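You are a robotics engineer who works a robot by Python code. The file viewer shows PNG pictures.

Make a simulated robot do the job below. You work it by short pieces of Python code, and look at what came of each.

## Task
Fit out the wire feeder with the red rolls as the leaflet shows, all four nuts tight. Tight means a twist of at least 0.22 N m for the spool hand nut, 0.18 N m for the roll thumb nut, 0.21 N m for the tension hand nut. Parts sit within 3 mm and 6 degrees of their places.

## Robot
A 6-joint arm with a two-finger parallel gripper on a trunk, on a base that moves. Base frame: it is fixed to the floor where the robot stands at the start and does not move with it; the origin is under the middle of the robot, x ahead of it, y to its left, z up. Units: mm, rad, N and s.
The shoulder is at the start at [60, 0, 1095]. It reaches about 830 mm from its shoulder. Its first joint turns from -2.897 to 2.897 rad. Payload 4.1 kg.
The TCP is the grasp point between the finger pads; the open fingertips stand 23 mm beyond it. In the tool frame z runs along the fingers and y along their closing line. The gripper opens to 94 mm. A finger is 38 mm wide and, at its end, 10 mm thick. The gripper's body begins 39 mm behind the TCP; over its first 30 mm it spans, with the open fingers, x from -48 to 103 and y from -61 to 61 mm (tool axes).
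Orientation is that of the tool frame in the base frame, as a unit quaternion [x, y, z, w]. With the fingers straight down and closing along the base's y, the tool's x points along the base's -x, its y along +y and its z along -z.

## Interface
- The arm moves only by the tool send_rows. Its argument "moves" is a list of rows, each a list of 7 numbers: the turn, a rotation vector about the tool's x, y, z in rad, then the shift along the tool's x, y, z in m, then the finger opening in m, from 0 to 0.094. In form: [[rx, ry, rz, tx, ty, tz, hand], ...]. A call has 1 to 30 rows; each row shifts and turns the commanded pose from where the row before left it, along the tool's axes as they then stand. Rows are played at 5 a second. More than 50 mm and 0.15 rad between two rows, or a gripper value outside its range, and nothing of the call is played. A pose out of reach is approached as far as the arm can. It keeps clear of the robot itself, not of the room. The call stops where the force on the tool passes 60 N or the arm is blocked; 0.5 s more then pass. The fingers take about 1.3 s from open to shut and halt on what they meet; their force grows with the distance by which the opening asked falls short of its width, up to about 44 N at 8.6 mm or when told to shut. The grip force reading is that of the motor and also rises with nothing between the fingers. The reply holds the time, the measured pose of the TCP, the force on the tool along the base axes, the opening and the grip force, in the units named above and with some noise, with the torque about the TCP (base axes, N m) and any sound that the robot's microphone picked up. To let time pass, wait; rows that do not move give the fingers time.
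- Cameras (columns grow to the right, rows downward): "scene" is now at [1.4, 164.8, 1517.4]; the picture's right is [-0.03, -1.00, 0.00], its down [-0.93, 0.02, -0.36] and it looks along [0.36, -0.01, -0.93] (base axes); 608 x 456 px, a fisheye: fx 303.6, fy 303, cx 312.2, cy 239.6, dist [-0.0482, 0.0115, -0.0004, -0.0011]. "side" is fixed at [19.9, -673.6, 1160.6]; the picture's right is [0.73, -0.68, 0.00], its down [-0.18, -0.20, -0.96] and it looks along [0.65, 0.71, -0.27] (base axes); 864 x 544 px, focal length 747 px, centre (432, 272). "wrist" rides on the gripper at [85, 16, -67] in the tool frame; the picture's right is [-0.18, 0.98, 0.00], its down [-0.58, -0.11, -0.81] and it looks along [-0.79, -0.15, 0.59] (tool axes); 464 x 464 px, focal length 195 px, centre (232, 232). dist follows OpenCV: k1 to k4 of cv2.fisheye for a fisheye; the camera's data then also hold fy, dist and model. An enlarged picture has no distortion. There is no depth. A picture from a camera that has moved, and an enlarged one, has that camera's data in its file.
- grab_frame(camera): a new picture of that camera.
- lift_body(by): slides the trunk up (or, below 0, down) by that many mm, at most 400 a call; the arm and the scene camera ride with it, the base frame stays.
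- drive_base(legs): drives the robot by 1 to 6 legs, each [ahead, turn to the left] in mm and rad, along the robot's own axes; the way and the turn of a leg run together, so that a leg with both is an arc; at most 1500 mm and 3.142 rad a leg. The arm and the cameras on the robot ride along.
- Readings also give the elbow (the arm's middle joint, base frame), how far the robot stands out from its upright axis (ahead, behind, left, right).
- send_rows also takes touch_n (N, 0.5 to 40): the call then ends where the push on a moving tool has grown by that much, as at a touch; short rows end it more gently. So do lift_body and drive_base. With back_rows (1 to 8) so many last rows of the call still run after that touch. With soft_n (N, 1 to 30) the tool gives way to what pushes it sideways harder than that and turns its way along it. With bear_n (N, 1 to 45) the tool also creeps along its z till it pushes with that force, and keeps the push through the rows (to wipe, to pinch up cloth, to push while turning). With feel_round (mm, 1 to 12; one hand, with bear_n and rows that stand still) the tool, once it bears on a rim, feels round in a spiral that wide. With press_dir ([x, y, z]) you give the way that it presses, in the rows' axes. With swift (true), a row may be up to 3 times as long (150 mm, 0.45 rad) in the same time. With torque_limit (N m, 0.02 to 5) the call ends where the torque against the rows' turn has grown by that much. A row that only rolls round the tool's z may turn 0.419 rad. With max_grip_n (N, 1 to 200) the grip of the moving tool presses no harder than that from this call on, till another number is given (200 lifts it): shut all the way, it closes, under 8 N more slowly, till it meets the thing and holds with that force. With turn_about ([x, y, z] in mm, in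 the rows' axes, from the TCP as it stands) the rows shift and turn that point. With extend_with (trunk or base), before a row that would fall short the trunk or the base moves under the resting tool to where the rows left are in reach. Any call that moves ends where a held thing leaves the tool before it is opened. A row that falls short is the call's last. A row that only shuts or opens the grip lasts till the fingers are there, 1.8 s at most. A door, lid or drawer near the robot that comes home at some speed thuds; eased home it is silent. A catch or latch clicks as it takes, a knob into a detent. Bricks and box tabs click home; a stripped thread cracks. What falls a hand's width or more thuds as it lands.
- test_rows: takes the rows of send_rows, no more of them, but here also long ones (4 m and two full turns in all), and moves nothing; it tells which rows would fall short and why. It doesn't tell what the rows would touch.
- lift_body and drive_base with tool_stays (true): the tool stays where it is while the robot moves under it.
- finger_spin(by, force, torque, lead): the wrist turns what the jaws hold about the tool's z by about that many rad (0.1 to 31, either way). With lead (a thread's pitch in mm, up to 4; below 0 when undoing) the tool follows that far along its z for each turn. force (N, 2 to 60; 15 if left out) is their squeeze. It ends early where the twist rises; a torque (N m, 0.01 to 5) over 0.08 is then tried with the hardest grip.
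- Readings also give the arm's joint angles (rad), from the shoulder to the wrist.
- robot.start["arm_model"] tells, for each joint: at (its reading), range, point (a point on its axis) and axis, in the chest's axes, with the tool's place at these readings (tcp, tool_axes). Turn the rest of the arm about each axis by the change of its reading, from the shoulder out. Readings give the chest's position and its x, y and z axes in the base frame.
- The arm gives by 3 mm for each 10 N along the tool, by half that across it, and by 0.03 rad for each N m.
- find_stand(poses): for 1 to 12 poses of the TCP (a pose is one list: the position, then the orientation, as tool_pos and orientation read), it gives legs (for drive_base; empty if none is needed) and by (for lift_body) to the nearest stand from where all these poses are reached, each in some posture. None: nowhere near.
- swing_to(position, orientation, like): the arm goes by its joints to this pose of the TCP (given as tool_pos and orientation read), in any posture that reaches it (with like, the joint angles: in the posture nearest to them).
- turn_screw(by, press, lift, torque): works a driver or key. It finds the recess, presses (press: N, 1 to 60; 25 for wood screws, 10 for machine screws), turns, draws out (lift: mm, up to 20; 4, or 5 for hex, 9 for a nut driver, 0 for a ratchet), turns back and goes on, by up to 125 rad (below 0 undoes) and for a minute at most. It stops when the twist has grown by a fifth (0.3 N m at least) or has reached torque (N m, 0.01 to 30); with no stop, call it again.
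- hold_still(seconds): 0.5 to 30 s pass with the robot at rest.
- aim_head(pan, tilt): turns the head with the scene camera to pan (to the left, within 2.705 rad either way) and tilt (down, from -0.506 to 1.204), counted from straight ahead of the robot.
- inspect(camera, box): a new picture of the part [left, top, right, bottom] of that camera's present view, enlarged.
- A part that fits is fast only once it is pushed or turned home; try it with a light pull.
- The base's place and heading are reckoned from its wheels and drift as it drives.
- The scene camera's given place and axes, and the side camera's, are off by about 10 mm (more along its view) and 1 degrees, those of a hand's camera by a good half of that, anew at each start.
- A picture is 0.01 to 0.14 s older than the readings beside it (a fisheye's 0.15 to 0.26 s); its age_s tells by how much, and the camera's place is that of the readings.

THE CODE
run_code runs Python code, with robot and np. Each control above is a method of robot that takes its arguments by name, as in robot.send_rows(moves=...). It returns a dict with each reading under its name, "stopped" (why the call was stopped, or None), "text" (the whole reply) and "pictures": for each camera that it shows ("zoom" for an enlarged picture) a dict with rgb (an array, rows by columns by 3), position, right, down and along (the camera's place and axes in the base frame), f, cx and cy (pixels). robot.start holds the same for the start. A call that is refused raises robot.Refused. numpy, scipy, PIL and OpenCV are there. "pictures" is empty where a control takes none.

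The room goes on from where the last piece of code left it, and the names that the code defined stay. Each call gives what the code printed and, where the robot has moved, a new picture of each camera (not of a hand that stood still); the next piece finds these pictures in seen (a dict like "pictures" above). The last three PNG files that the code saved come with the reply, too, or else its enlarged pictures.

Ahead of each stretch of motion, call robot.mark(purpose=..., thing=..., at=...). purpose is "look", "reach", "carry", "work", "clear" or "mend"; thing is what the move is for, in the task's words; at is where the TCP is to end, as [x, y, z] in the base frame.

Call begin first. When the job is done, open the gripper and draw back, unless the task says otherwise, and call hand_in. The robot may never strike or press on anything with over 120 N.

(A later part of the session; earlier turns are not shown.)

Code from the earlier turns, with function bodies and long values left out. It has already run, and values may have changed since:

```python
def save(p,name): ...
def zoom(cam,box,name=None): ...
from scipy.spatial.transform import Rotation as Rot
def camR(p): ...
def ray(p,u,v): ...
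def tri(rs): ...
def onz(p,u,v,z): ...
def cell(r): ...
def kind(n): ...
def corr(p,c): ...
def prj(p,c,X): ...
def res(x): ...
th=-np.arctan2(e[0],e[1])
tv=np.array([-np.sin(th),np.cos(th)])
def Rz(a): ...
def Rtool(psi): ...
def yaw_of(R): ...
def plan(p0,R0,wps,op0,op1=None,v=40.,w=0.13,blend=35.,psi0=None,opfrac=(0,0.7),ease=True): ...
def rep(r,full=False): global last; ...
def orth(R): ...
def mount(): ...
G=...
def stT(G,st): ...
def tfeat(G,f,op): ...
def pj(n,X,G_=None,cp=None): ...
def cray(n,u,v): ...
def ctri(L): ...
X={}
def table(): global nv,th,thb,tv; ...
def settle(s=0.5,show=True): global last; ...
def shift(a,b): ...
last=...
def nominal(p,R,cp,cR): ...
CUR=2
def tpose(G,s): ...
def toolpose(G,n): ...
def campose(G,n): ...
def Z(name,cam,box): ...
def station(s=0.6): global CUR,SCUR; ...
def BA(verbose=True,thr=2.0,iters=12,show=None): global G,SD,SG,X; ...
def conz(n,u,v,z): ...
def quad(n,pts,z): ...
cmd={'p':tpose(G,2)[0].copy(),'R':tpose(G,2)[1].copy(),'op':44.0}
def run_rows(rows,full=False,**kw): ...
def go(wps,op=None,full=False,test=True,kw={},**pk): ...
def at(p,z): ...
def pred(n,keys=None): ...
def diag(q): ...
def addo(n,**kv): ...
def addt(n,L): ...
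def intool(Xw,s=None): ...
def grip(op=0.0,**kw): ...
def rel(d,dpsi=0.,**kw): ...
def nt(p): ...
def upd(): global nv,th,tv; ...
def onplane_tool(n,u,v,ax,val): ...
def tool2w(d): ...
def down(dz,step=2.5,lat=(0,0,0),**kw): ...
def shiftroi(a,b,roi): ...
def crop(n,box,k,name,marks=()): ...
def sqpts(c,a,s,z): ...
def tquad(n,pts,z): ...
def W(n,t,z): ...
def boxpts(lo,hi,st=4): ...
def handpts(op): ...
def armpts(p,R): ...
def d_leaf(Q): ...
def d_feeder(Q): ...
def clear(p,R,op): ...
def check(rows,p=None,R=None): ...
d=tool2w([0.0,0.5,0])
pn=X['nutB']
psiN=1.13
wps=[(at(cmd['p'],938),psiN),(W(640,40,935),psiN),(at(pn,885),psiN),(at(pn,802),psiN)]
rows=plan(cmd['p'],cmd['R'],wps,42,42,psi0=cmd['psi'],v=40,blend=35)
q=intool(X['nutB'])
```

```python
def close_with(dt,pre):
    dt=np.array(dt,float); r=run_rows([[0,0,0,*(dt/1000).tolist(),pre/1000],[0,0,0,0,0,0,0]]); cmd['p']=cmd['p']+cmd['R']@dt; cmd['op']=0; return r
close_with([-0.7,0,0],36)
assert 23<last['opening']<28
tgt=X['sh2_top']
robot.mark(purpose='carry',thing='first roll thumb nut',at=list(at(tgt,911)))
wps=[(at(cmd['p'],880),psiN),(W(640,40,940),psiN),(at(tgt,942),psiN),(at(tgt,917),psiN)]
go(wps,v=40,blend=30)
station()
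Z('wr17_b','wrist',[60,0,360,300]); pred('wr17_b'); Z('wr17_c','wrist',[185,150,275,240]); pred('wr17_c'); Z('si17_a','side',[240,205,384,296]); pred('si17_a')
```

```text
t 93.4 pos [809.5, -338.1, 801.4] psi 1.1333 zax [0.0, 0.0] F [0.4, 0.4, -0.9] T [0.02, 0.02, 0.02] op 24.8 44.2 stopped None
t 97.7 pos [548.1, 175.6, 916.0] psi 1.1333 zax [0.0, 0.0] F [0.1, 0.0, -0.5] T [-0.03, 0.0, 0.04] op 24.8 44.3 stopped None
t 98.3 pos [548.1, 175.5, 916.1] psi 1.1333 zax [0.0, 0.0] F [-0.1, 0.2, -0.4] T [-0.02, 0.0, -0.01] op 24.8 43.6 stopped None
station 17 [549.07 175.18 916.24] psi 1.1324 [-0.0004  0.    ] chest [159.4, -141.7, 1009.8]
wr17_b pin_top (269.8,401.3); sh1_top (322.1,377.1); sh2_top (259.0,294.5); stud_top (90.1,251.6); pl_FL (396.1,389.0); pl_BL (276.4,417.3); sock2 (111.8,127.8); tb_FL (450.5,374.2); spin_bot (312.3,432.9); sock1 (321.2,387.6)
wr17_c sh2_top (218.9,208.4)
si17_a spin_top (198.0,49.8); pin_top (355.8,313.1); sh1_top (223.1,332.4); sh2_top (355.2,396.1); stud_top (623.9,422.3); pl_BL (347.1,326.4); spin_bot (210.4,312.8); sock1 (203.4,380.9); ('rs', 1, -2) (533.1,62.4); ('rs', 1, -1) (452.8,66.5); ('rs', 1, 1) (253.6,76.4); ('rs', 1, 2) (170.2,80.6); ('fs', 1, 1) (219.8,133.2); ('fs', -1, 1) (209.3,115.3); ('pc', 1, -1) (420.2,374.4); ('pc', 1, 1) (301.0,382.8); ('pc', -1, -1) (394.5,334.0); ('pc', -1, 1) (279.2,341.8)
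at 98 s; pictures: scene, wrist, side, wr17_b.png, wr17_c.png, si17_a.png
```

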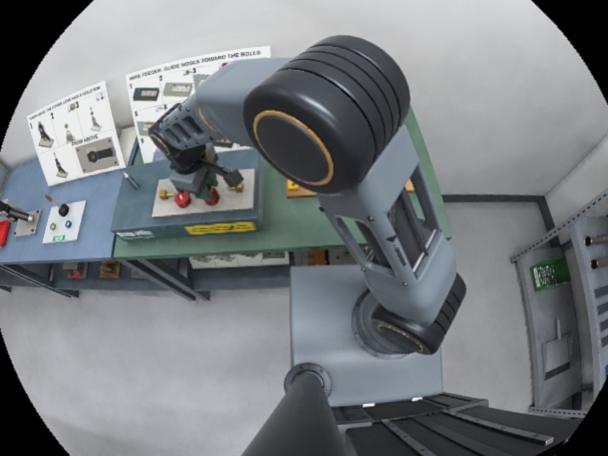

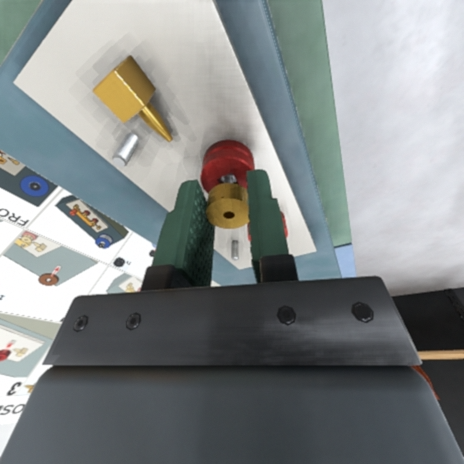

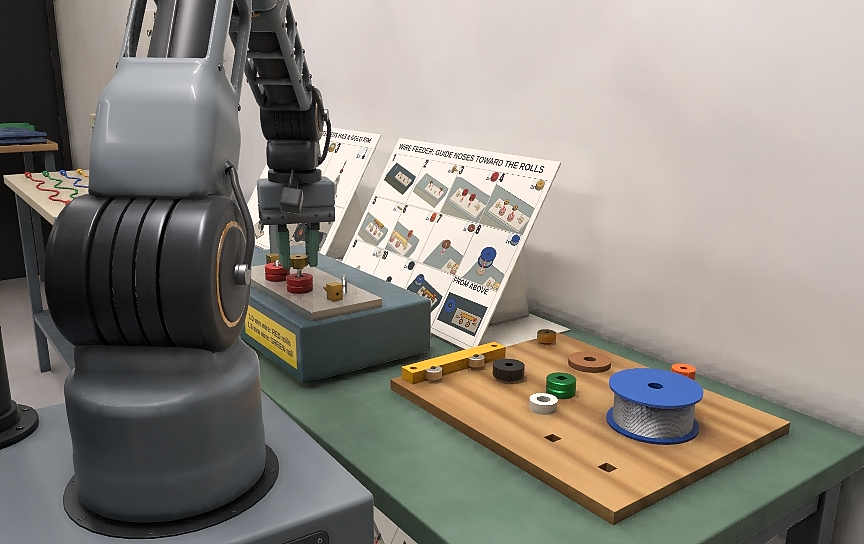

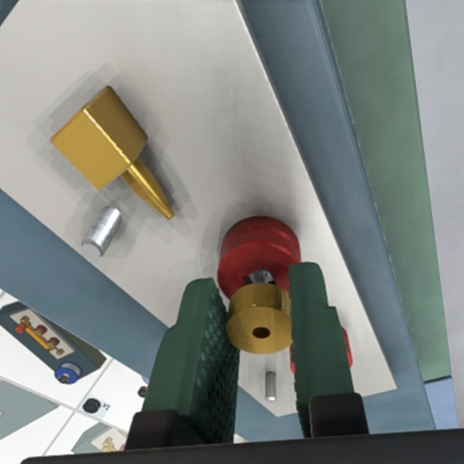

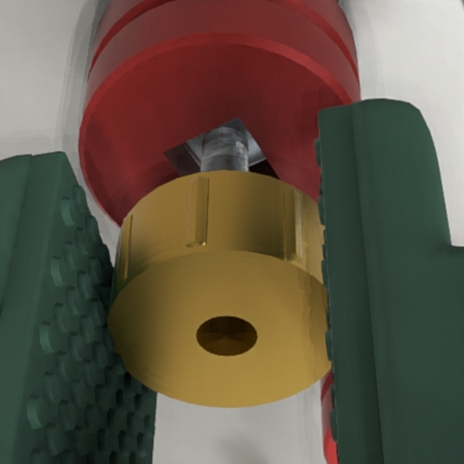

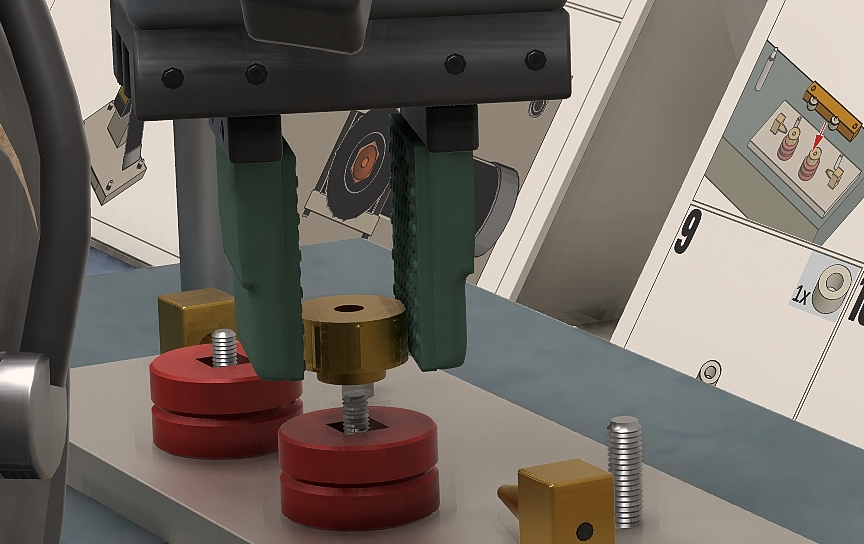

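```python
addt('si17_a',[(('rs',1,2),172.5,77.5),(('rs',1,1),256,73.5),(('rs',1,-1),455,63.5),(('rs',1,-2),535.5,60)])
addo('wr17_b',stud_top=(90.5,250),pl_FL=(397,388.5),pl_BL=(277,416.5),pin_top=(270.5,400.5))
BA(show=['T17']); upd()
print('sh2 in tool',intool(X['sh2_top']))
x_,e_=ctri([('wr17_c',227,335.7),('si17_a',349,308.3)]); print('nut hole',intool(x_),e_, onplane_tool('wr17_c',227,335.7,2,12.2))
print('stud seen at',pj('wr17_c',at(X['sh2_top'],877)))
```

```text
it 4 rms 0.6114424195953152 251
T17 [0.5474, 0.0766, 0.4455, -0.0001, 0.0004, -0.0001] +- [0.3083, 0.3465, 0.2438, 0.001, 0.001, 0.001]
cam in tool [ 80.54  18.3  -60.75]
('spin_top', 'sc_f1') [0.1, 1.4] 2.1
('spin_top', 'sc2_f1') [-0.4, -1.2] 2.0
('stud_top', 'sc_f2') [0.8, -1.3] 2.4
('pl_BR', 'sc_f2') [0.7, 1.1] 2.1
('g1', 'sc_b2') [-0.8, 1.2] 2.2
('bd_FL', 'sc_b1') [2.1, -0.2] 3.3
th -0.1213 tool [549.62 175.26 916.69] psi 1.1322 zax [-0.0008 -0.    ] cmd [550.08 174.7  917.  ] 1.1300
sh2 in tool [ 0.3374 -0.6006 32.5423]
nut hole [-0.7042 -0.0296 12.1055] [np.float64(0.06130183035360907), np.float64(0.061301830353797826)] [-0.806   0.0093 12.2   ]
stud seen at [223.5912 164.2243]
at 98 s; pictures: none, as the robot has not moved
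```

```python
d=tool2w([1.0,-0.58,0]); d[2]=0
down(2,step=2,lat=d)
r=down(12,step=1,touch_n=4)
station()
Z('wr18_b','wrist',[60,0,360,300]); pred('wr18_b'); Z('wr18_c','wrist',[185,150,275,240]); Z('si18_a','side',[240,205,384,296]); pred('si18_a')
```

```text
t 98.7 pos [548.5, 172.7, 914.5] psi 1.1333 zax [0.0, 0.0] F [-0.3, 0.0, 0.0] T [0.0, -0.06, 0.01] op 24.8 44.3 stopped None
t 101.0 pos [548.4, 175.0, 907.6] psi 1.1333 zax [-0.0011, 0.0017] F [0.6, 3.3, 0.0] T [0.04, 0.05, -0.01] op 24.8 44.3 stopped stopped in row 9: the force on the tool changed by as much as was asked; the commanded pose now lies on the row's line, as far along as the tool got
time: 101.0
tool_pos: [548.4, 175.0, 907.6]
orientation: [-0.537, 0.844, 0.001, 0.0]
wrist_force: [0.6, 3.3, 0.0]
ft_torque: [0.04, 0.05, -0.01]
opening: 24.8
grip_force: 44.3
joint angles: [-0.935, 0.483, 0.0, 1.766, 0.003, 0.892, -0.358]
elbow: [346.0, -28.5, 1267.9]
joints allow a turn about the tool's z of: [3.316, -2.618]
trunk travel left (down, up): [-440.0, 150.0]
robot x, y, heading: [161.8, -142.2, -0.157]
stands out: [389.0, 258.0, 429.0, 268.0]
chest position: [159.5, -141.5, 1009.7]
chest axes: [[0.9876, -0.1573, 0.0001], [0.1573, 0.9876, -0.0004], [0.0, 0.0004, 1.0]]
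head pan, tilt: [-0.024, 1.201]
stopped in row 9: the force on the tool changed by as much as was asked; the commanded pose now lies on the row's line, as far along as the tool got
t 101.6 pos [548.4, 175.0, 907.6] psi 1.1333 zax [-0.0011, 0.0017] F [-1.8, 3.6, -0.2] T [0.04, 0.07, -0.02] op 24.8 44.5 stopped None
station 18 [549.15 174.33 908.54] psi 1.1331 [-0.0017  0.0008] chest [159.3, -141.5, 1009.8]
wr18_b pin_top (270.5,411.9); sh1_top (324.4,389.3); sh2_top (260.2,309.0); stud_top (84.5,266.3); pl_FL (398.9,398.0); pl_BL (277.0,425.5); sock2 (106.8,138.5); tb_FL (452.4,379.3); spin_bot (313.2,439.8); sock1 (322.8,396.7)
si18_a spin_top (198.0,49.8); pin_top (355.8,313.0); sh1_top (223.1,332.4); sh2_top (355.2,396.1); stud_top (624.1,422.1); pl_BL (347.0,326.4); spin_bot (210.4,312.8); sock1 (203.4,380.8); ('rs', 1, -2) (537.4,97.2); ('rs', 1, -1) (457.2,101.3); ('rs', 1, 1) (258.4,111.4); ('rs', 1, 2) (175.1,115.7); ('fs', 1, 1) (224.3,167.5); ('fs', -1, 1) (213.7,149.0); ('pc', 1, -1) (423.9,407.9); ('pc', 1, 1) (305.0,416.4); ('pc', -1, -1) (398.1,366.5); ('pc', -1, 1) (283.0,374.4)
at 102 s; pictures: scene, wrist, side, wr18_b.png, wr18_c.png, si18_a.png
```

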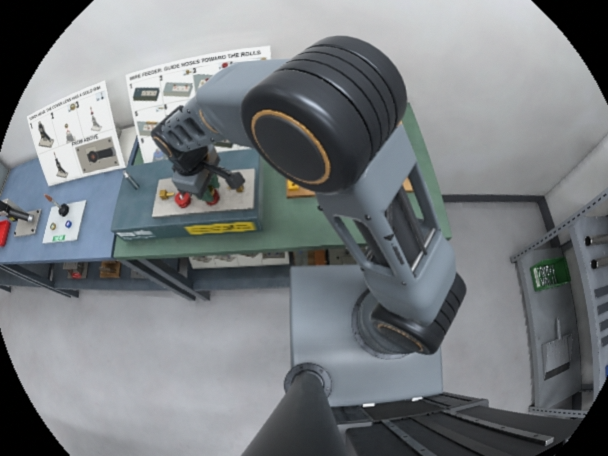

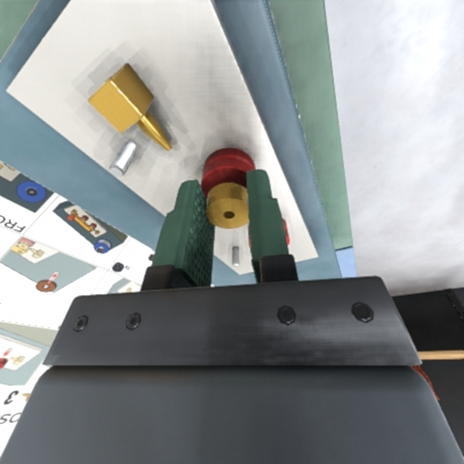

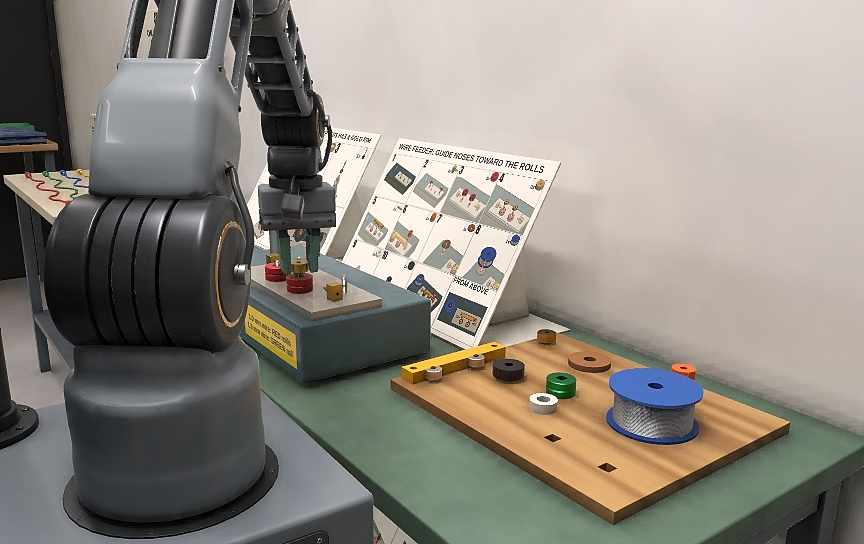

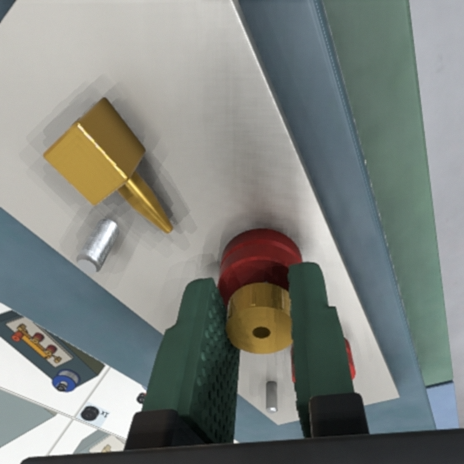

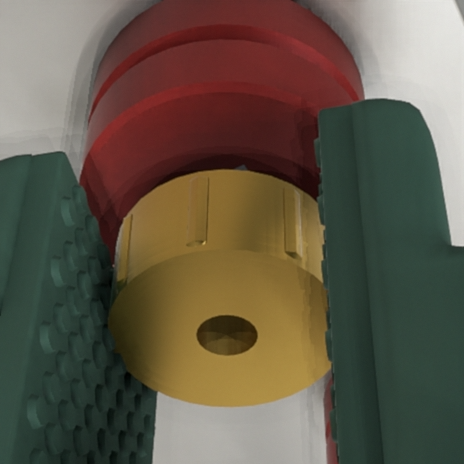

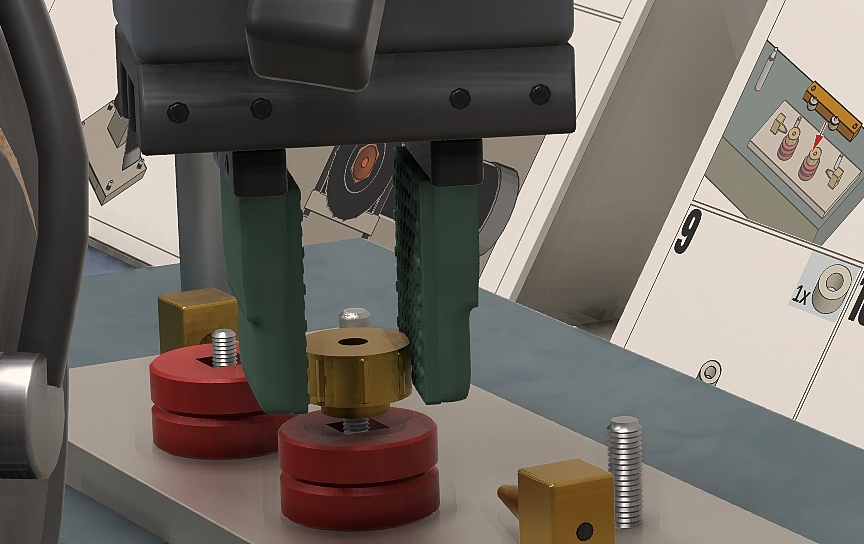

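```python
cmd['p'][2]=908.8
robot.mark(purpose='work',thing='first roll thumb nut',at=list(at(X['sh2_top'],905)))
d=tool2w([-1.3,0.1,0]); d[2]=0
down(0.5,lat=d)
r=robot.finger_spin(by=30,force=15,torque=0.26,lead=1.0); rep(r,True)
station()
Z('wr19_c','wrist',[185,150,275,240]); Z('si19_a','side',[240,205,384,296])
```

```text
t 101.9 pos [548.5, 175.0, 907.6] psi 1.1333 zax [-0.0017, -0.0011] F [-2.8, 0.6, 1.8] T [0.0, 0.04, 0.02] op 24.8 43.6 stopped None
t 162.3 pos [550.1, 174.1, 905.0] psi -1.8574 zax [-0.014, 0.002] F [0.0, 0.3, -0.4] T [0.01, 0.0, -0.02] op 39.3 0.1 stopped None
time: 162.3
tool_pos: [550.1, 174.1, 905.0]
orientation: [0.801, 0.599, -0.005, -0.005]
wrist_force: [0.0, 0.3, -0.4]
mean force: [0.05, -0.11, -0.84]
ft_torque: [0.01, 0.0, -0.02]
opening: 39.3
grip_force: 0.1
joint angles: [-0.932, 0.496, 0.0, 1.759, 0.016, 0.895, 2.621]
elbow: [347.7, -24.9, 1267.9]
trunk travel left (down, up): [-440.0, 150.0]
robot x, y, heading: [161.8, -142.2, -0.158]
stands out: [392.0, 258.0, 487.0, 268.0]
chest position: [159.4, -141.7, 1009.8]
chest axes: [[0.9875, -0.1573, 0.0], [0.1573, 0.9875, -0.0002], [0.0, 0.0002, 1.0]]
head pan, tilt: [-0.024, 1.201]
fingers rolled: 18.675
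strokes: 7
t 162.9 pos [550.1, 174.1, 905.0] psi -1.8574 zax [-0.014, 0.002] F [-1.7, -0.3, -0.3] T [0.01, 0.01, 0.03] op 39.3 0.1 stopped None
station 19 [550.62 174.36 905.09] psi -1.8567 [-0.0141  0.0023] chest [159.4, -141.7, 1009.8]
at 163 s; pictures: scene, wrist, side, wr19_c.png, si19_a.png
```

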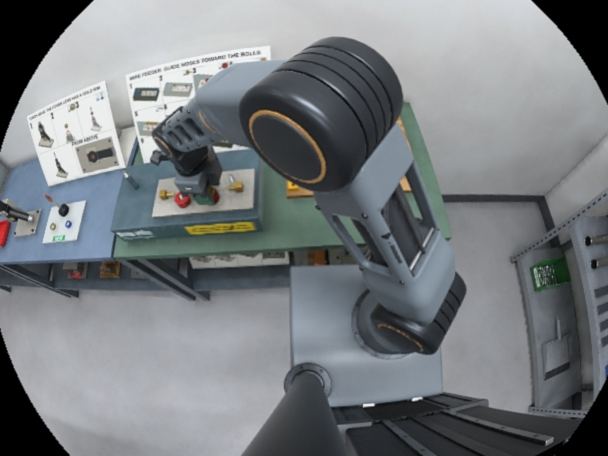

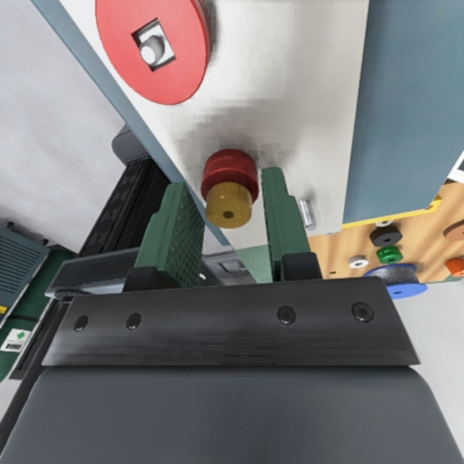

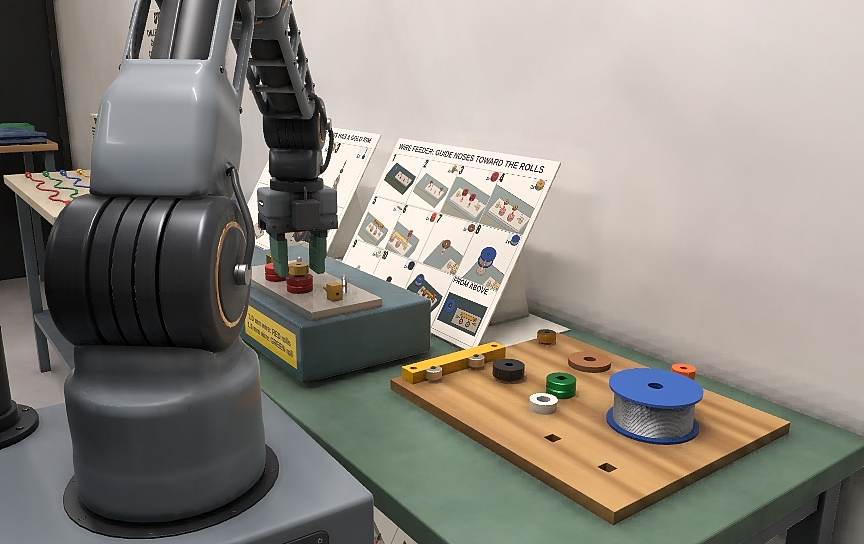

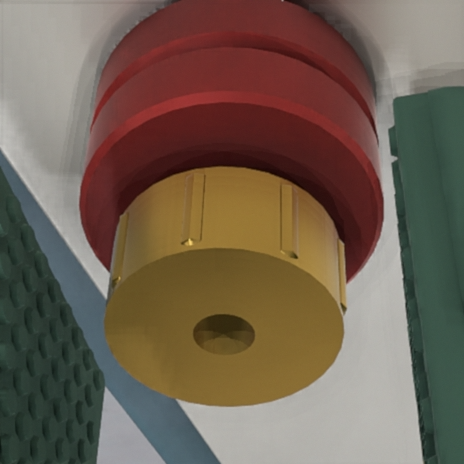

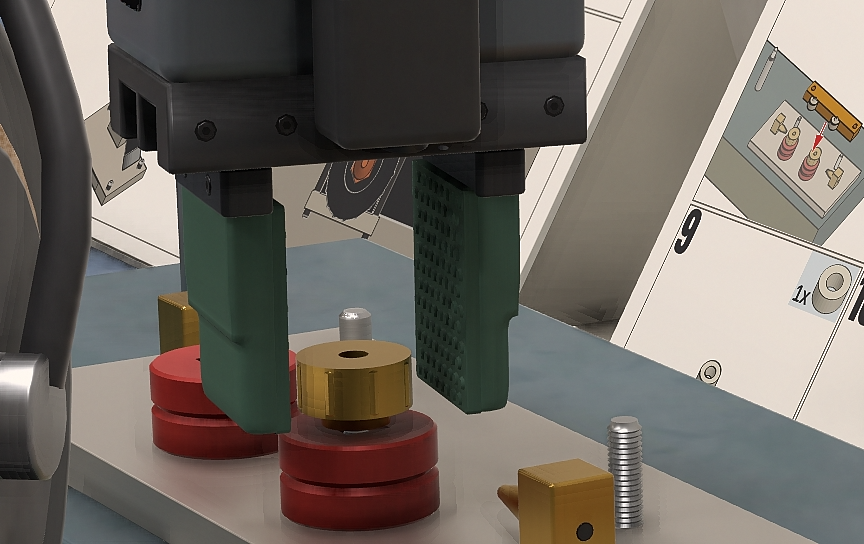

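```python
r=robot.finger_spin(by=10,force=15,torque=0.26,lead=1.0); rep(r,True)
station()
Z('wr20_c','wrist',[185,150,275,240]); Z('si20_a','side',[240,205,384,296])
```

```text
t 210.6 pos [548.3, 173.6, 904.5] psi -0.5511 zax [-0.0091, 0.0046] F [0.2, -0.3, 0.3] T [-0.02, -0.03, -0.02] op 39.5 0.0 stopped the twist at the wrist rose to the torque asked for
time: 210.6
tool_pos: [548.3, 173.6, 904.5]
orientation: [0.272, 0.962, 0.001, -0.005]
wrist_force: [0.2, -0.3, 0.3]
mean force: [-0.06, -0.02, 0.11]
ft_torque: [-0.02, -0.03, -0.02]
opening: 39.5
grip_force: 0.0
joint angles: [-0.934, 0.496, 0.0, 1.765, 0.012, 0.883, 1.318]
elbow: [347.7, -24.9, 1267.9]
trunk travel left (down, up): [-440.0, 150.0]
robot x, y, heading: [161.8, -142.2, -0.158]
stands out: [390.0, 258.0, 447.0, 268.0]
chest position: [159.4, -141.7, 1009.8]
chest axes: [[0.9875, -0.1573, 0.0], [0.1573, 0.9875, -0.0002], [0.0, 0.0002, 1.0]]
head pan, tilt: [-0.024, 1.201]
fingers rolled: 9.146
strokes: 5
stopped: the twist at the wrist rose to the torque asked for
t 211.2 pos [548.3, 173.6, 904.6] psi -0.5511 zax [-0.0091, 0.0046] F [-0.1, -0.3, -0.1] T [0.0, 0.0, 0.02] op 39.5 0.1 stopped None
station 20 [549.2  173.82 904.03] psi -0.5505 [-0.0085  0.0052] chest [159.4, -141.7, 1009.8]
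at 211 s; pictures: scene, wrist, side, wr20_c.png, si20_a.png
```

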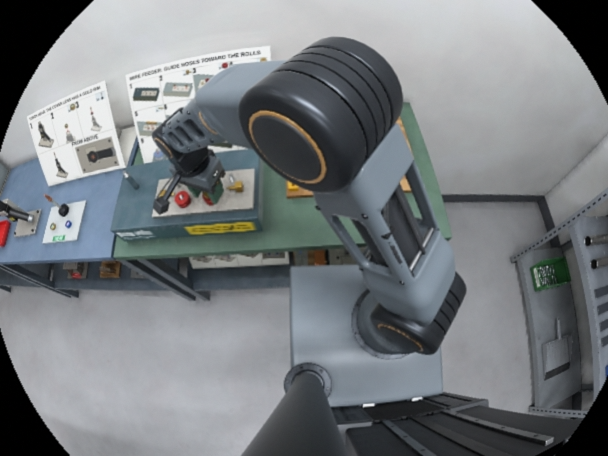

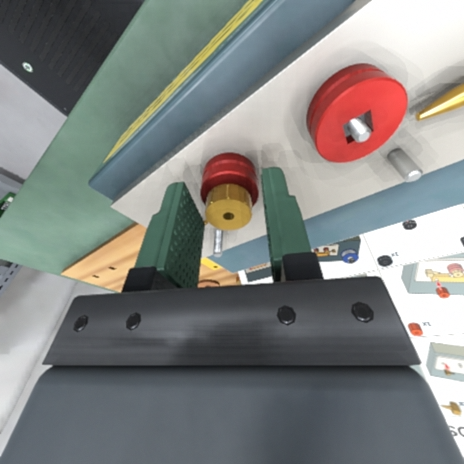

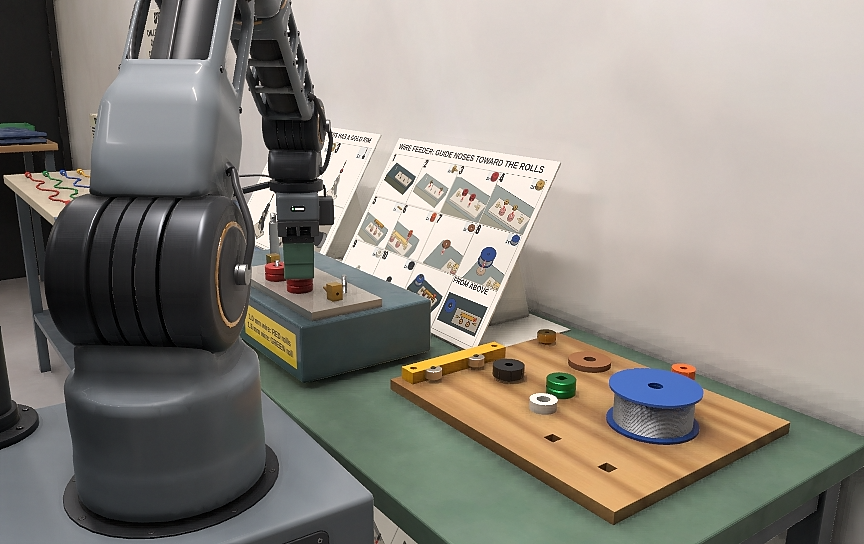

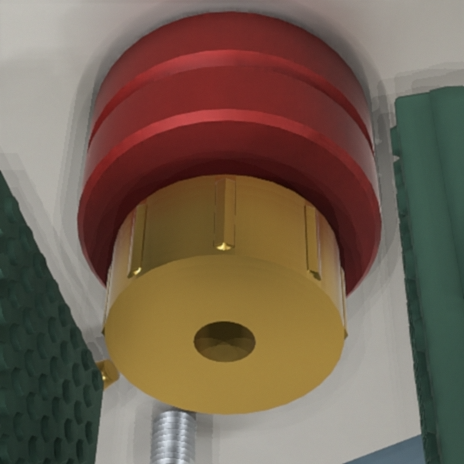

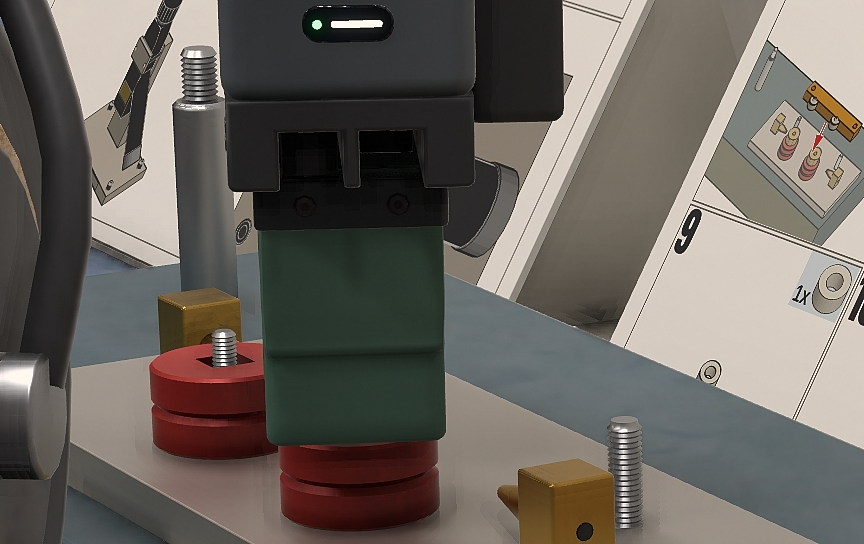

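```python
def Rt2(psi,lean=0.): return Rtool(psi)@Rot.from_rotvec([0,lean,0]).as_matrix()
def plan(p0,R0,wps,op0,op1=None,v=40.,w=0.13,blend=35.,psi0=None,lean0=0.,opfrac=(0,0.7),ease=True):
    if psi0 is None: psi0=yaw_of(R0)
    pts=[np.r_[p0,psi0,lean0]]+[np.r_[np.array(q[0],float),q[1],q[2] if len(q)>2 else 0.] for q in wps]
    dense=[pts[0]]
    for i in range(1,len(pts)-1):
        a,b,c=pts[i-1],pts[i],pts[i+1]
        la=max(np.linalg.norm((b-a)[:3]),1e-6); lc=max(np.linalg.norm((c-b)[:3]),1e-6)
        s0=b+(a-b)*min(blend/la,0.5); s1=b+(c-b)*min(blend/lc,0.5)
        for u in np.linspace(0,1,12): dense.append((1-u)**2*s0+2*u*(1-u)*b+u*u*s1)
    dense.append(pts[-1]); dense=np.array(dense); d=np.diff(dense,axis=0)
    cost=np.maximum(np.linalg.norm(d[:,:3],axis=1)/v,np.linalg.norm(d[:,3:],axis=1)/w)+1e-9; S=np.r_[0,np.cumsum(cost)]
    N=int(np.ceil(S[-1]))+(2 if ease and S[-1]>1 else 0); N=max(N,1); wt=np.ones(N)
    if ease and N>=4: wt[0]=wt[-1]=0.35; wt[1]=wt[-2]=0.75
    elif ease and N==3: wt[0]=wt[-1]=0.6
    u=np.cumsum(wt)/wt.sum()*S[-1]; tilt=Rot.from_matrix(R0@Rt2(psi0,lean0).T).as_rotvec()
    rows=[];pp=np.array(p0,float);RR=R0
    if op1 is None: op1=op0
    for i,s_ in enumerate(u):
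        q=np.array([np.interp(s_,S,dense[:,j]) for j in range(5)]); fr=(i+1)/N
        Rn=Rot.from_rotvec(tilt*(1-fr)).as_matrix()@Rt2(q[3],q[4])
        o=op0+(op1-op0)*np.clip((fr-opfrac[0])/(opfrac[1]-opfrac[0]),0,1)
        rows.append([float(z) for z in (*Rot.from_matrix(RR.T@Rn).as_rotvec(),*(RR.T@(q[:3]-pp)/1000),o/1000)]); pp=q[:3];RR=Rn
    return rows
def go(wps,op=None,full=False,dry=False,kw={},**pk):
    op=cmd['op'] if op is None else op
    rows=plan(cmd['p'],cmd['R'],wps,cmd['op'],op,psi0=cmd['psi'],lean0=cmd.get('lean',0.),**pk)
    assert len(rows)<=30,len(rows)
    t=robot.test_rows(moves=rows)['text']
    if dry: check(rows); print(t); return rows
    if t!='every row is in reach': print(t); raise RuntimeError('not in reach')
    r=run_rows(rows,full,**kw); ln=wps[-1][2] if len(wps[-1])>2 else 0.
    cmd.update(p=np.array(wps[-1][0],float),R=Rt2(wps[-1][1],ln),psi=wps[-1][1],lean=ln,op=op)
    if r['stopped']: print('!!! STOPPED; cmd needs resync')
    return r
def rel(d,dpsi=0.,**kw): return go([(cmd['p']+np.array(d,float),cmd['psi']+dpsi,cmd.get('lean',0.))],**kw)
def resync(k=0.5,p=None):
    pm,Rm=tpose(G,CUR); psi=yaw_of(Rm); t=Rot.from_matrix(Rm@Rtool(psi).T).as_rotvec()
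    cmd.update(p=pm.copy() if p is None else np.array(p,float),R=Rot.from_rotvec(t*k).as_matrix()@Rtool(psi),psi=psi,lean=0.,op=round(last['opening']))
resync(0.5)
psiA=th+np.pi/2; LN=-0.175; RA=Rt2(psiA,LN)
# pad contact: the nut's axis crosses the fingertip edge 6.5 mm above the board, 4 mm off the pad's middle
pA=at(X['nutA'],773.9+6.5)-RA@np.array([-4,0,23.]); print(nt(pA),'lowest finger corner',(pA+RA@np.array([19,0,23]))[2]-773.9)
print({k:round(float(v),1) for k,v in clear(pA,RA,40).items()})
hA=pA-RA[:,2]*24-tv*3
wpsA=[(at(cmd['p'],945),cmd['psi']),(W(660,40,935),0.6,-0.08),(W(800,10,875),psiA,LN),(hA,psiA,LN)]
go(wpsA,op=40,dry=True,v=38,blend=25);
```

```text
[819.71  48.2  802.35] lowest finger corner 2.495512835347313
{'body': 30.3, 'box': 17.2, 'cam': 126.6, 'fing': 41.1, 'flange': 31.7, 'joint': 31.1, 'link': 28.9}
20 {'body': (37.0, 19), 'box': (20.1, 19), 'cam': (116.8, 0), 'fing': (41.3, 0), 'flange': (36.0, 19), 'joint': (38.5, 19), 'link': (32.5, 19)}
every row is in reach
at 211 s; pictures: scene, wrist, side
```

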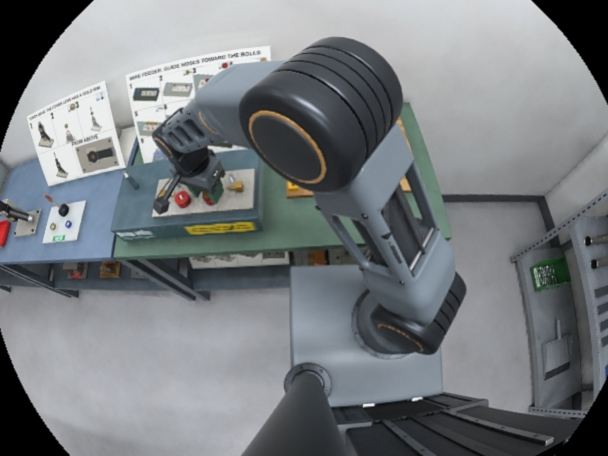

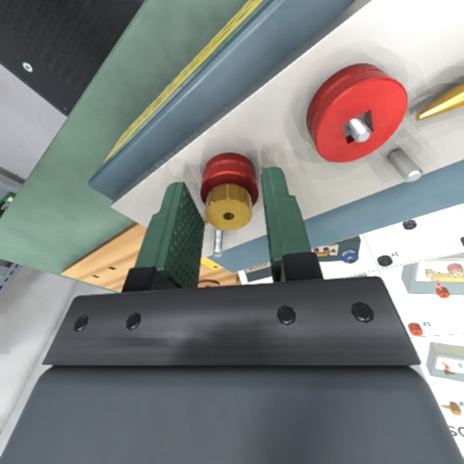

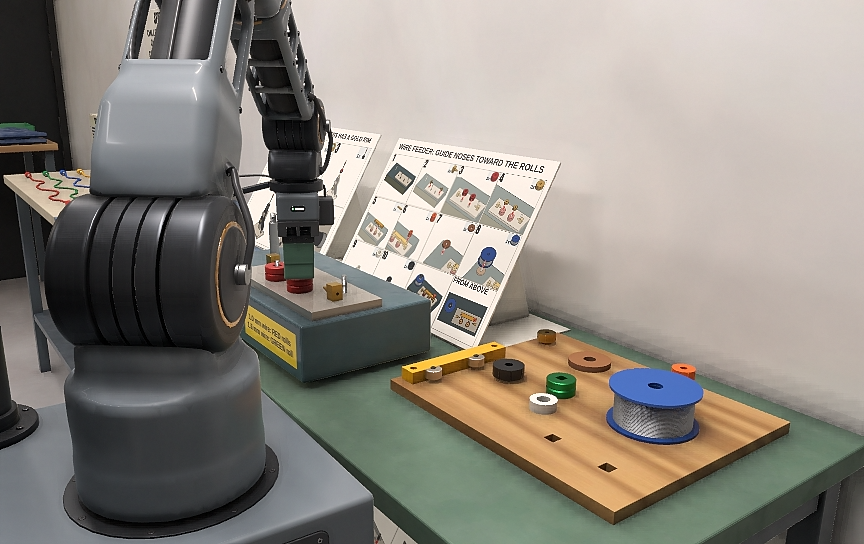

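```python
LN=-0.125; RA=Rt2(psiA,LN); pA=at(X['nutA'],773.9+6.2)-RA@np.array([-4,0,23.]); print({k:round(float(v),1) for k,v in clear(pA,RA,40).items()})
hA=pA-RA[:,2]*22-tv*2
wpsA=[(at(cmd['p'],945),cmd['psi']),(W(660,40,935),0.6,-0.06),(W(800,15,875),psiA,LN),(hA,psiA,LN)]
go(wpsA,op=40,dry=True,v=38,blend=25)
robot.mark(purpose='reach',thing='second roll thumb nut',at=list(pA))
go(wpsA,op=40,v=38,blend=25)
station(); print('want zax',RA[:2,2],hA)
Z('wr21_c','wrist',[170,130,290,250]); pred('wr21_c'); Z('si21_a','side',[470,220,650,370]); pred('si21_a'); Z('si21_b','side',[240,225,384,316])
```

```text
{'body': 27.2, 'box': 12.0, 'cam': 123.2, 'fing': 38.4, 'flange': 25.8, 'joint': 20.7, 'link': 21.3}
20 {'body': (31.3, 19), 'box': (13.9, 19), 'cam': (116.7, 0), 'fing': (39.2, 19), 'flange': (28.0, 19), 'joint': (25.7, 19), 'link': (22.9, 19)}
every row is in reach
t 215.6 pos [819.4, -52.1, 821.3] psi 1.4564 zax [0.0089, 0.1309] F [0.3, -0.6, 0.1] T [0.01, 0.01, -0.02] op 39.5 0.0 stopped None
t 216.2 pos [819.3, -52.3, 821.7] psi 1.4533 zax [0.0118, 0.1279] F [0.5, 0.0, 0.1] T [0.03, -0.02, -0.01] op 39.5 0.1 stopped None
station 21 [819.64 -52.37 821.79] psi 1.4540 [0.0124 0.1284] chest [159.5, -141.8, 1009.8]
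want zax [0.0151 0.1238] [819.0821 -54.9622 824.2502]
wr21_c nutA (235.6,252.2); bd_BL (46.3,287.6)
si21_a arm_h2 (194.4,456.0); redB (310.5,431.6); nutA (384.1,407.0); black (246.7,524.1); brown (539.8,504.1); bd_BL (422.3,408.2); lf_BR (119.2,466.4); lf_BRc (108.5,470.9); ('rs', 1, -2) (544.7,230.1); ('rs', 1, -1) (512.8,237.4); ('rs', 1, 1) (432.4,255.7); ('rs', 1, 2) (398.2,263.5); ('fs', 1, 1) (370.1,284.0); ('fs', -1, 1) (333.3,264.6); ('pc', 1, -1) (467.7,398.9); ('pc', 1, 1) (392.3,419.6); ('pc', -1, -1) (400.1,361.6); ('pc', -1, 1) (325.2,380.9)
at 216 s; pictures: scene, wrist, side, wr21_c.png, si21_a.png, si21_b.png
```

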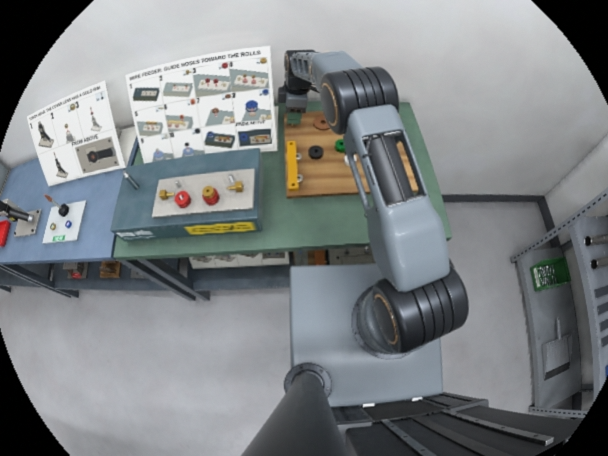

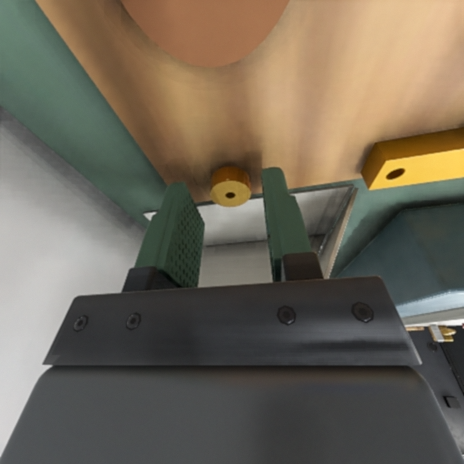

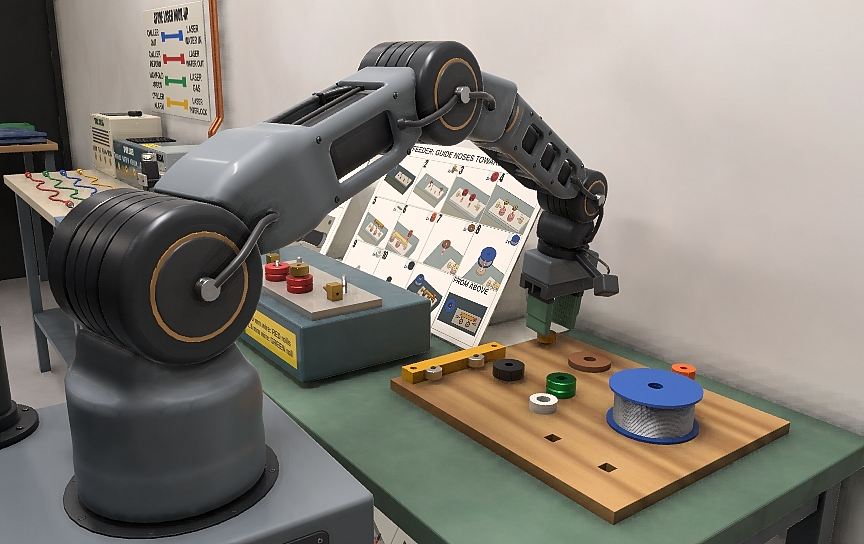

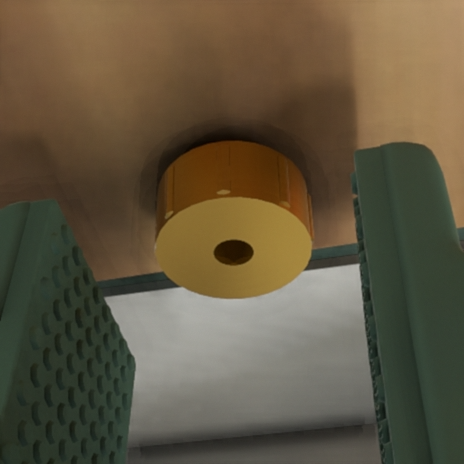

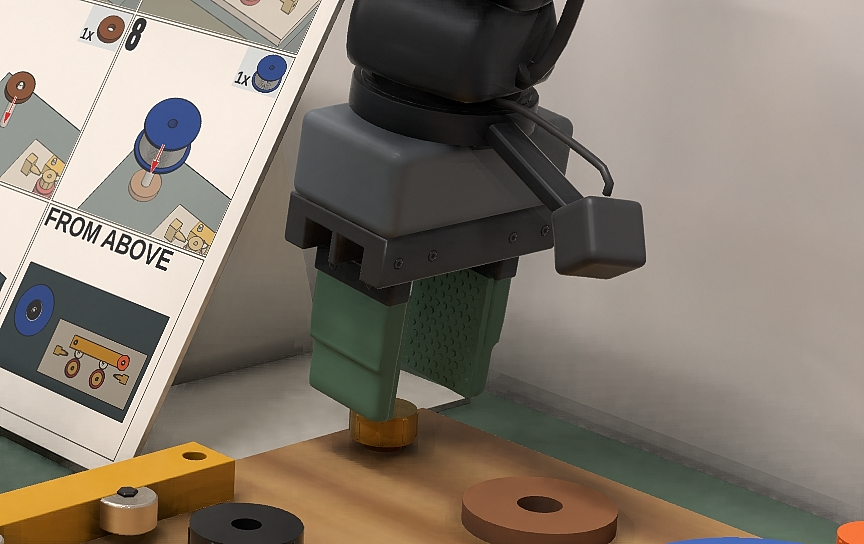

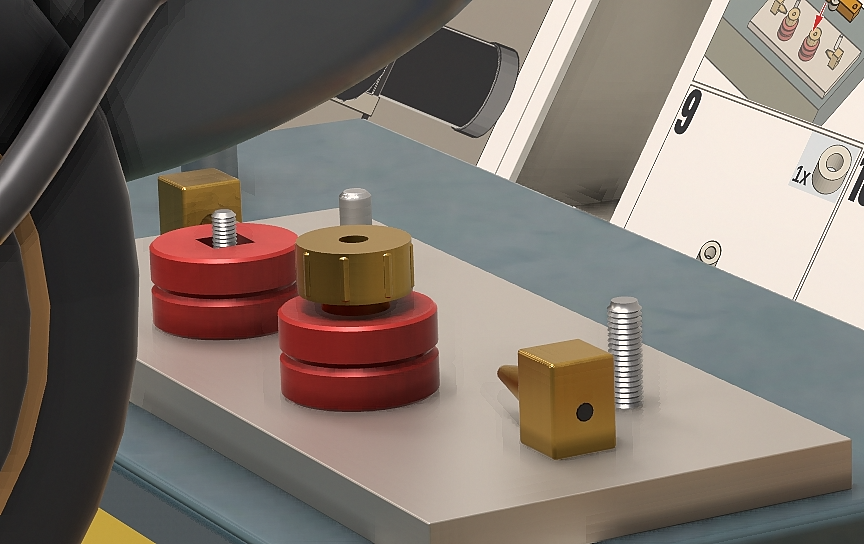

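```python
addo('wr21_c',nutA=(233.5,252.3)); addt('si21_a',[(('rs',1,2),399,263.5),(('rs',1,1),433,256),(('rs',1,-1),513.5,238),(('rs',1,-2),545,231)])
BA(show=['T21'],thr=2.5); upd()
def zline(n,u,v,xy):
    o,d=cray(n,u,v); s=((np.array(xy[:2])-o[:2])@d[:2])/(d[:2]@d[:2]); q=o+s*d; return round(q[2],2),round(float(np.linalg.norm(q[:2]-xy[:2])),2)
print('nut 2 top',zline('si21_b',353.5,239.5,X['sh2_top']),'roll1 top',zline('si21_b',225,239,X['sh1_top']))
cmd['p']=tpose(G,CUR)[0].copy()
pA=at(X['nutA'],773.9+6.2)-RA@np.array([-4,0,23.])
go([(pA,psiA,LN)],v=12)
grip(0)
station(); Z('wr22_c','wrist',[185,150,275,240]); pred('wr22_c')
```

```text
it 4 rms 0.6112921681756596 256
T21 [-0.1362, -0.2445, 0.0269, 0.0006, 0.0005, 0.0001] +- [0.3661, 0.3387, 0.279, 0.0011, 0.0011, 0.0012]
cam in tool [ 80.54  18.29 -60.75]
('bd_FL', 'sc_b1') [2.1, -0.2] 3.3
th -0.1213 tool [819.5  -52.62 821.82] psi 1.4542 zax [0.0119 0.129 ] cmd [819.08 -54.96 824.25] 1.4495
nut 2 top (np.float64(892.91), 0.06) roll1 top (np.float64(877.63), 0.16)
t 217.4 pos [819.7, -51.2, 801.9] psi 1.4533 zax [0.0118, 0.1279] F [0.5, 0.3, 0.6] T [0.0, 0.0, -0.01] op 39.5 0.2 stopped None
t 218.4 pos [819.7, -51.1, 801.9] psi 1.4533 zax [0.0118, 0.1279] F [0.6, 0.1, 0.1] T [-0.01, 0.05, 0.01] op 24.6 44.1 stopped None
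t 219.0 pos [819.7, -51.1, 801.9] psi 1.4533 zax [0.0118, 0.1279] F [-0.2, -0.1, -0.6] T [-0.01, 0.0, 0.01] op 24.6 43.6 stopped None
station 22 [819.85 -50.71 802.34] psi 1.4531 [0.0115 0.1276] chest [159.5, -141.8, 1009.8]
wr22_c nutA (235.5,357.3)
at 219 s; pictures: scene, wrist, side, wr22_c.png
```

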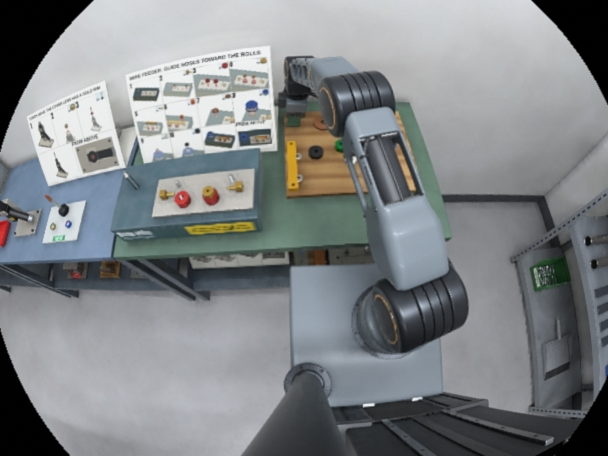

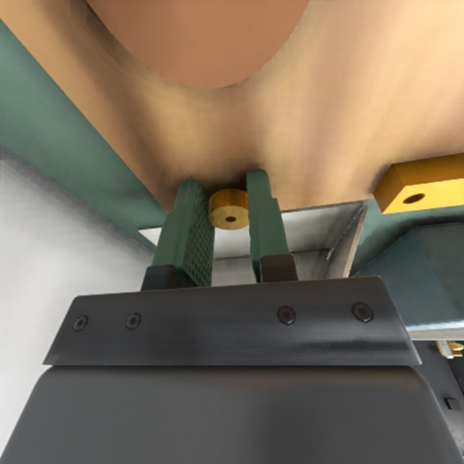

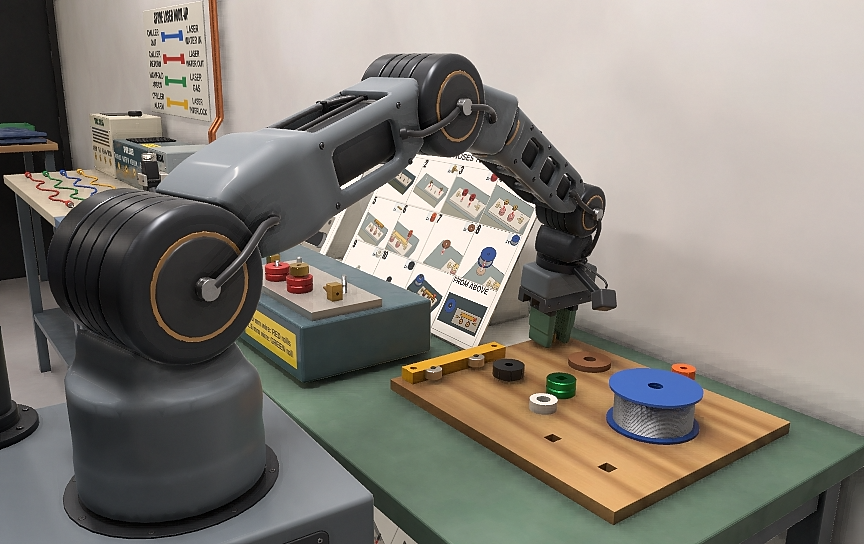

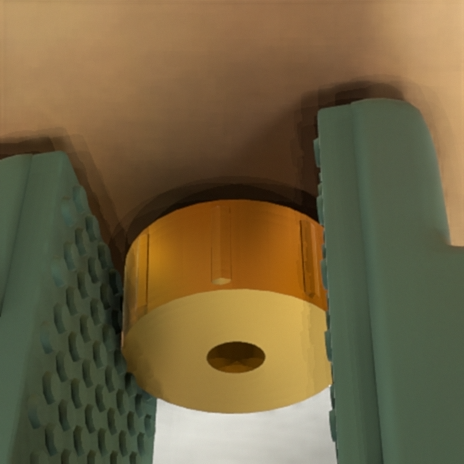

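```python
nA=intool(X['nutA']); print(nA); Ra=tpose(G,CUR)[1]
tgt=at(X['sh1_top'],904.6)-Ra@nA
wps=[(cmd['p']-RA[:,2]*35-tv*2,psiA,LN),(W(770,20,885),psiA,LN),(W(620,110,948),psiA,LN),(at(tgt,946),psiA,LN),(tgt,psiA,LN)]
go(wps,dry=True,v=38,blend=25)
robot.mark(purpose='carry',thing='second roll thumb nut',at=list(tgt-[0,0,8]))
go(wps,v=38,blend=25)
station()
Z('wr23_b','wrist',[60,0,360,300]); pred('wr23_b'); Z('wr23_c','wrist',[185,150,275,240]); pred('wr23_c'); Z('si23_a','side',[225,200,369,291]); pred('si23_a')
```

```text
[-5.6641 -0.0305 13.1089]
16 {'body': (27.8, 0), 'box': (12.3, 0), 'cam': (109.6, 15), 'fing': (43.8, 1), 'flange': (26.1, 0), 'joint': (21.8, 0), 'link': (21.4, 0)}
every row is in reach
t 222.6 pos [555.9, 236.2, 918.2] psi 1.4533 zax [0.0118, 0.1279] F [-0.1, 0.9, -0.7] T [0.02, 0.02, 0.01] op 24.6 43.9 stopped None
t 223.2 pos [556.0, 235.9, 918.7] psi 1.4533 zax [0.0118, 0.1279] F [-0.7, -0.6, -0.4] T [-0.03, -0.01, 0.0] op 24.6 44.6 stopped None
station 23 [556.75 235.82 919.51] psi 1.4541 [0.0113 0.1281] chest [159.4, -141.7, 1009.8]
wr23_b spin_top (222.1,461.6); pin_top (183.9,324.7); sh1_top (262.2,294.8); sh2_top (198.2,87.4); pl_FL (330.5,338.4); pl_BL (187.6,355.6); tb_FL (367.0,342.5); spin_bot (225.8,382.1); sock1 (249.9,322.9)
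wr23_c sh1_top (229.6,209.6); pl_FL (457.2,354.8); sock1 (188.7,303.1)
si23_a spin_top (287.6,79.8); pin_top (445.4,342.9); sh1_top (312.7,362.3); sh2_top (444.8,426.0); stud_top (713.7,452.0); pl_FL (59.5,413.9); pl_BL (436.6,356.3); spin_bot (300.0,342.7); sock1 (293.0,410.7); ('rs', 1, -2) (527.3,44.4); ('rs', 1, -1) (458.4,51.8); ('rs', 1, 1) (285.1,70.4); ('rs', 1, 2) (211.3,78.3); ('fs', 1, 1) (229.7,117.9); ('fs', -1, 1) (193.4,92.8); ('pc', 1, -1) (403.9,334.7); ('pc', 1, 1) (301.1,349.7); ('pc', -1, -1) (334.6,284.4); ('pc', -1, 1) (233.4,298.4)
at 223 s; pictures: scene, wrist, side, wr23_b.png, wr23_c.png, si23_a.png
```

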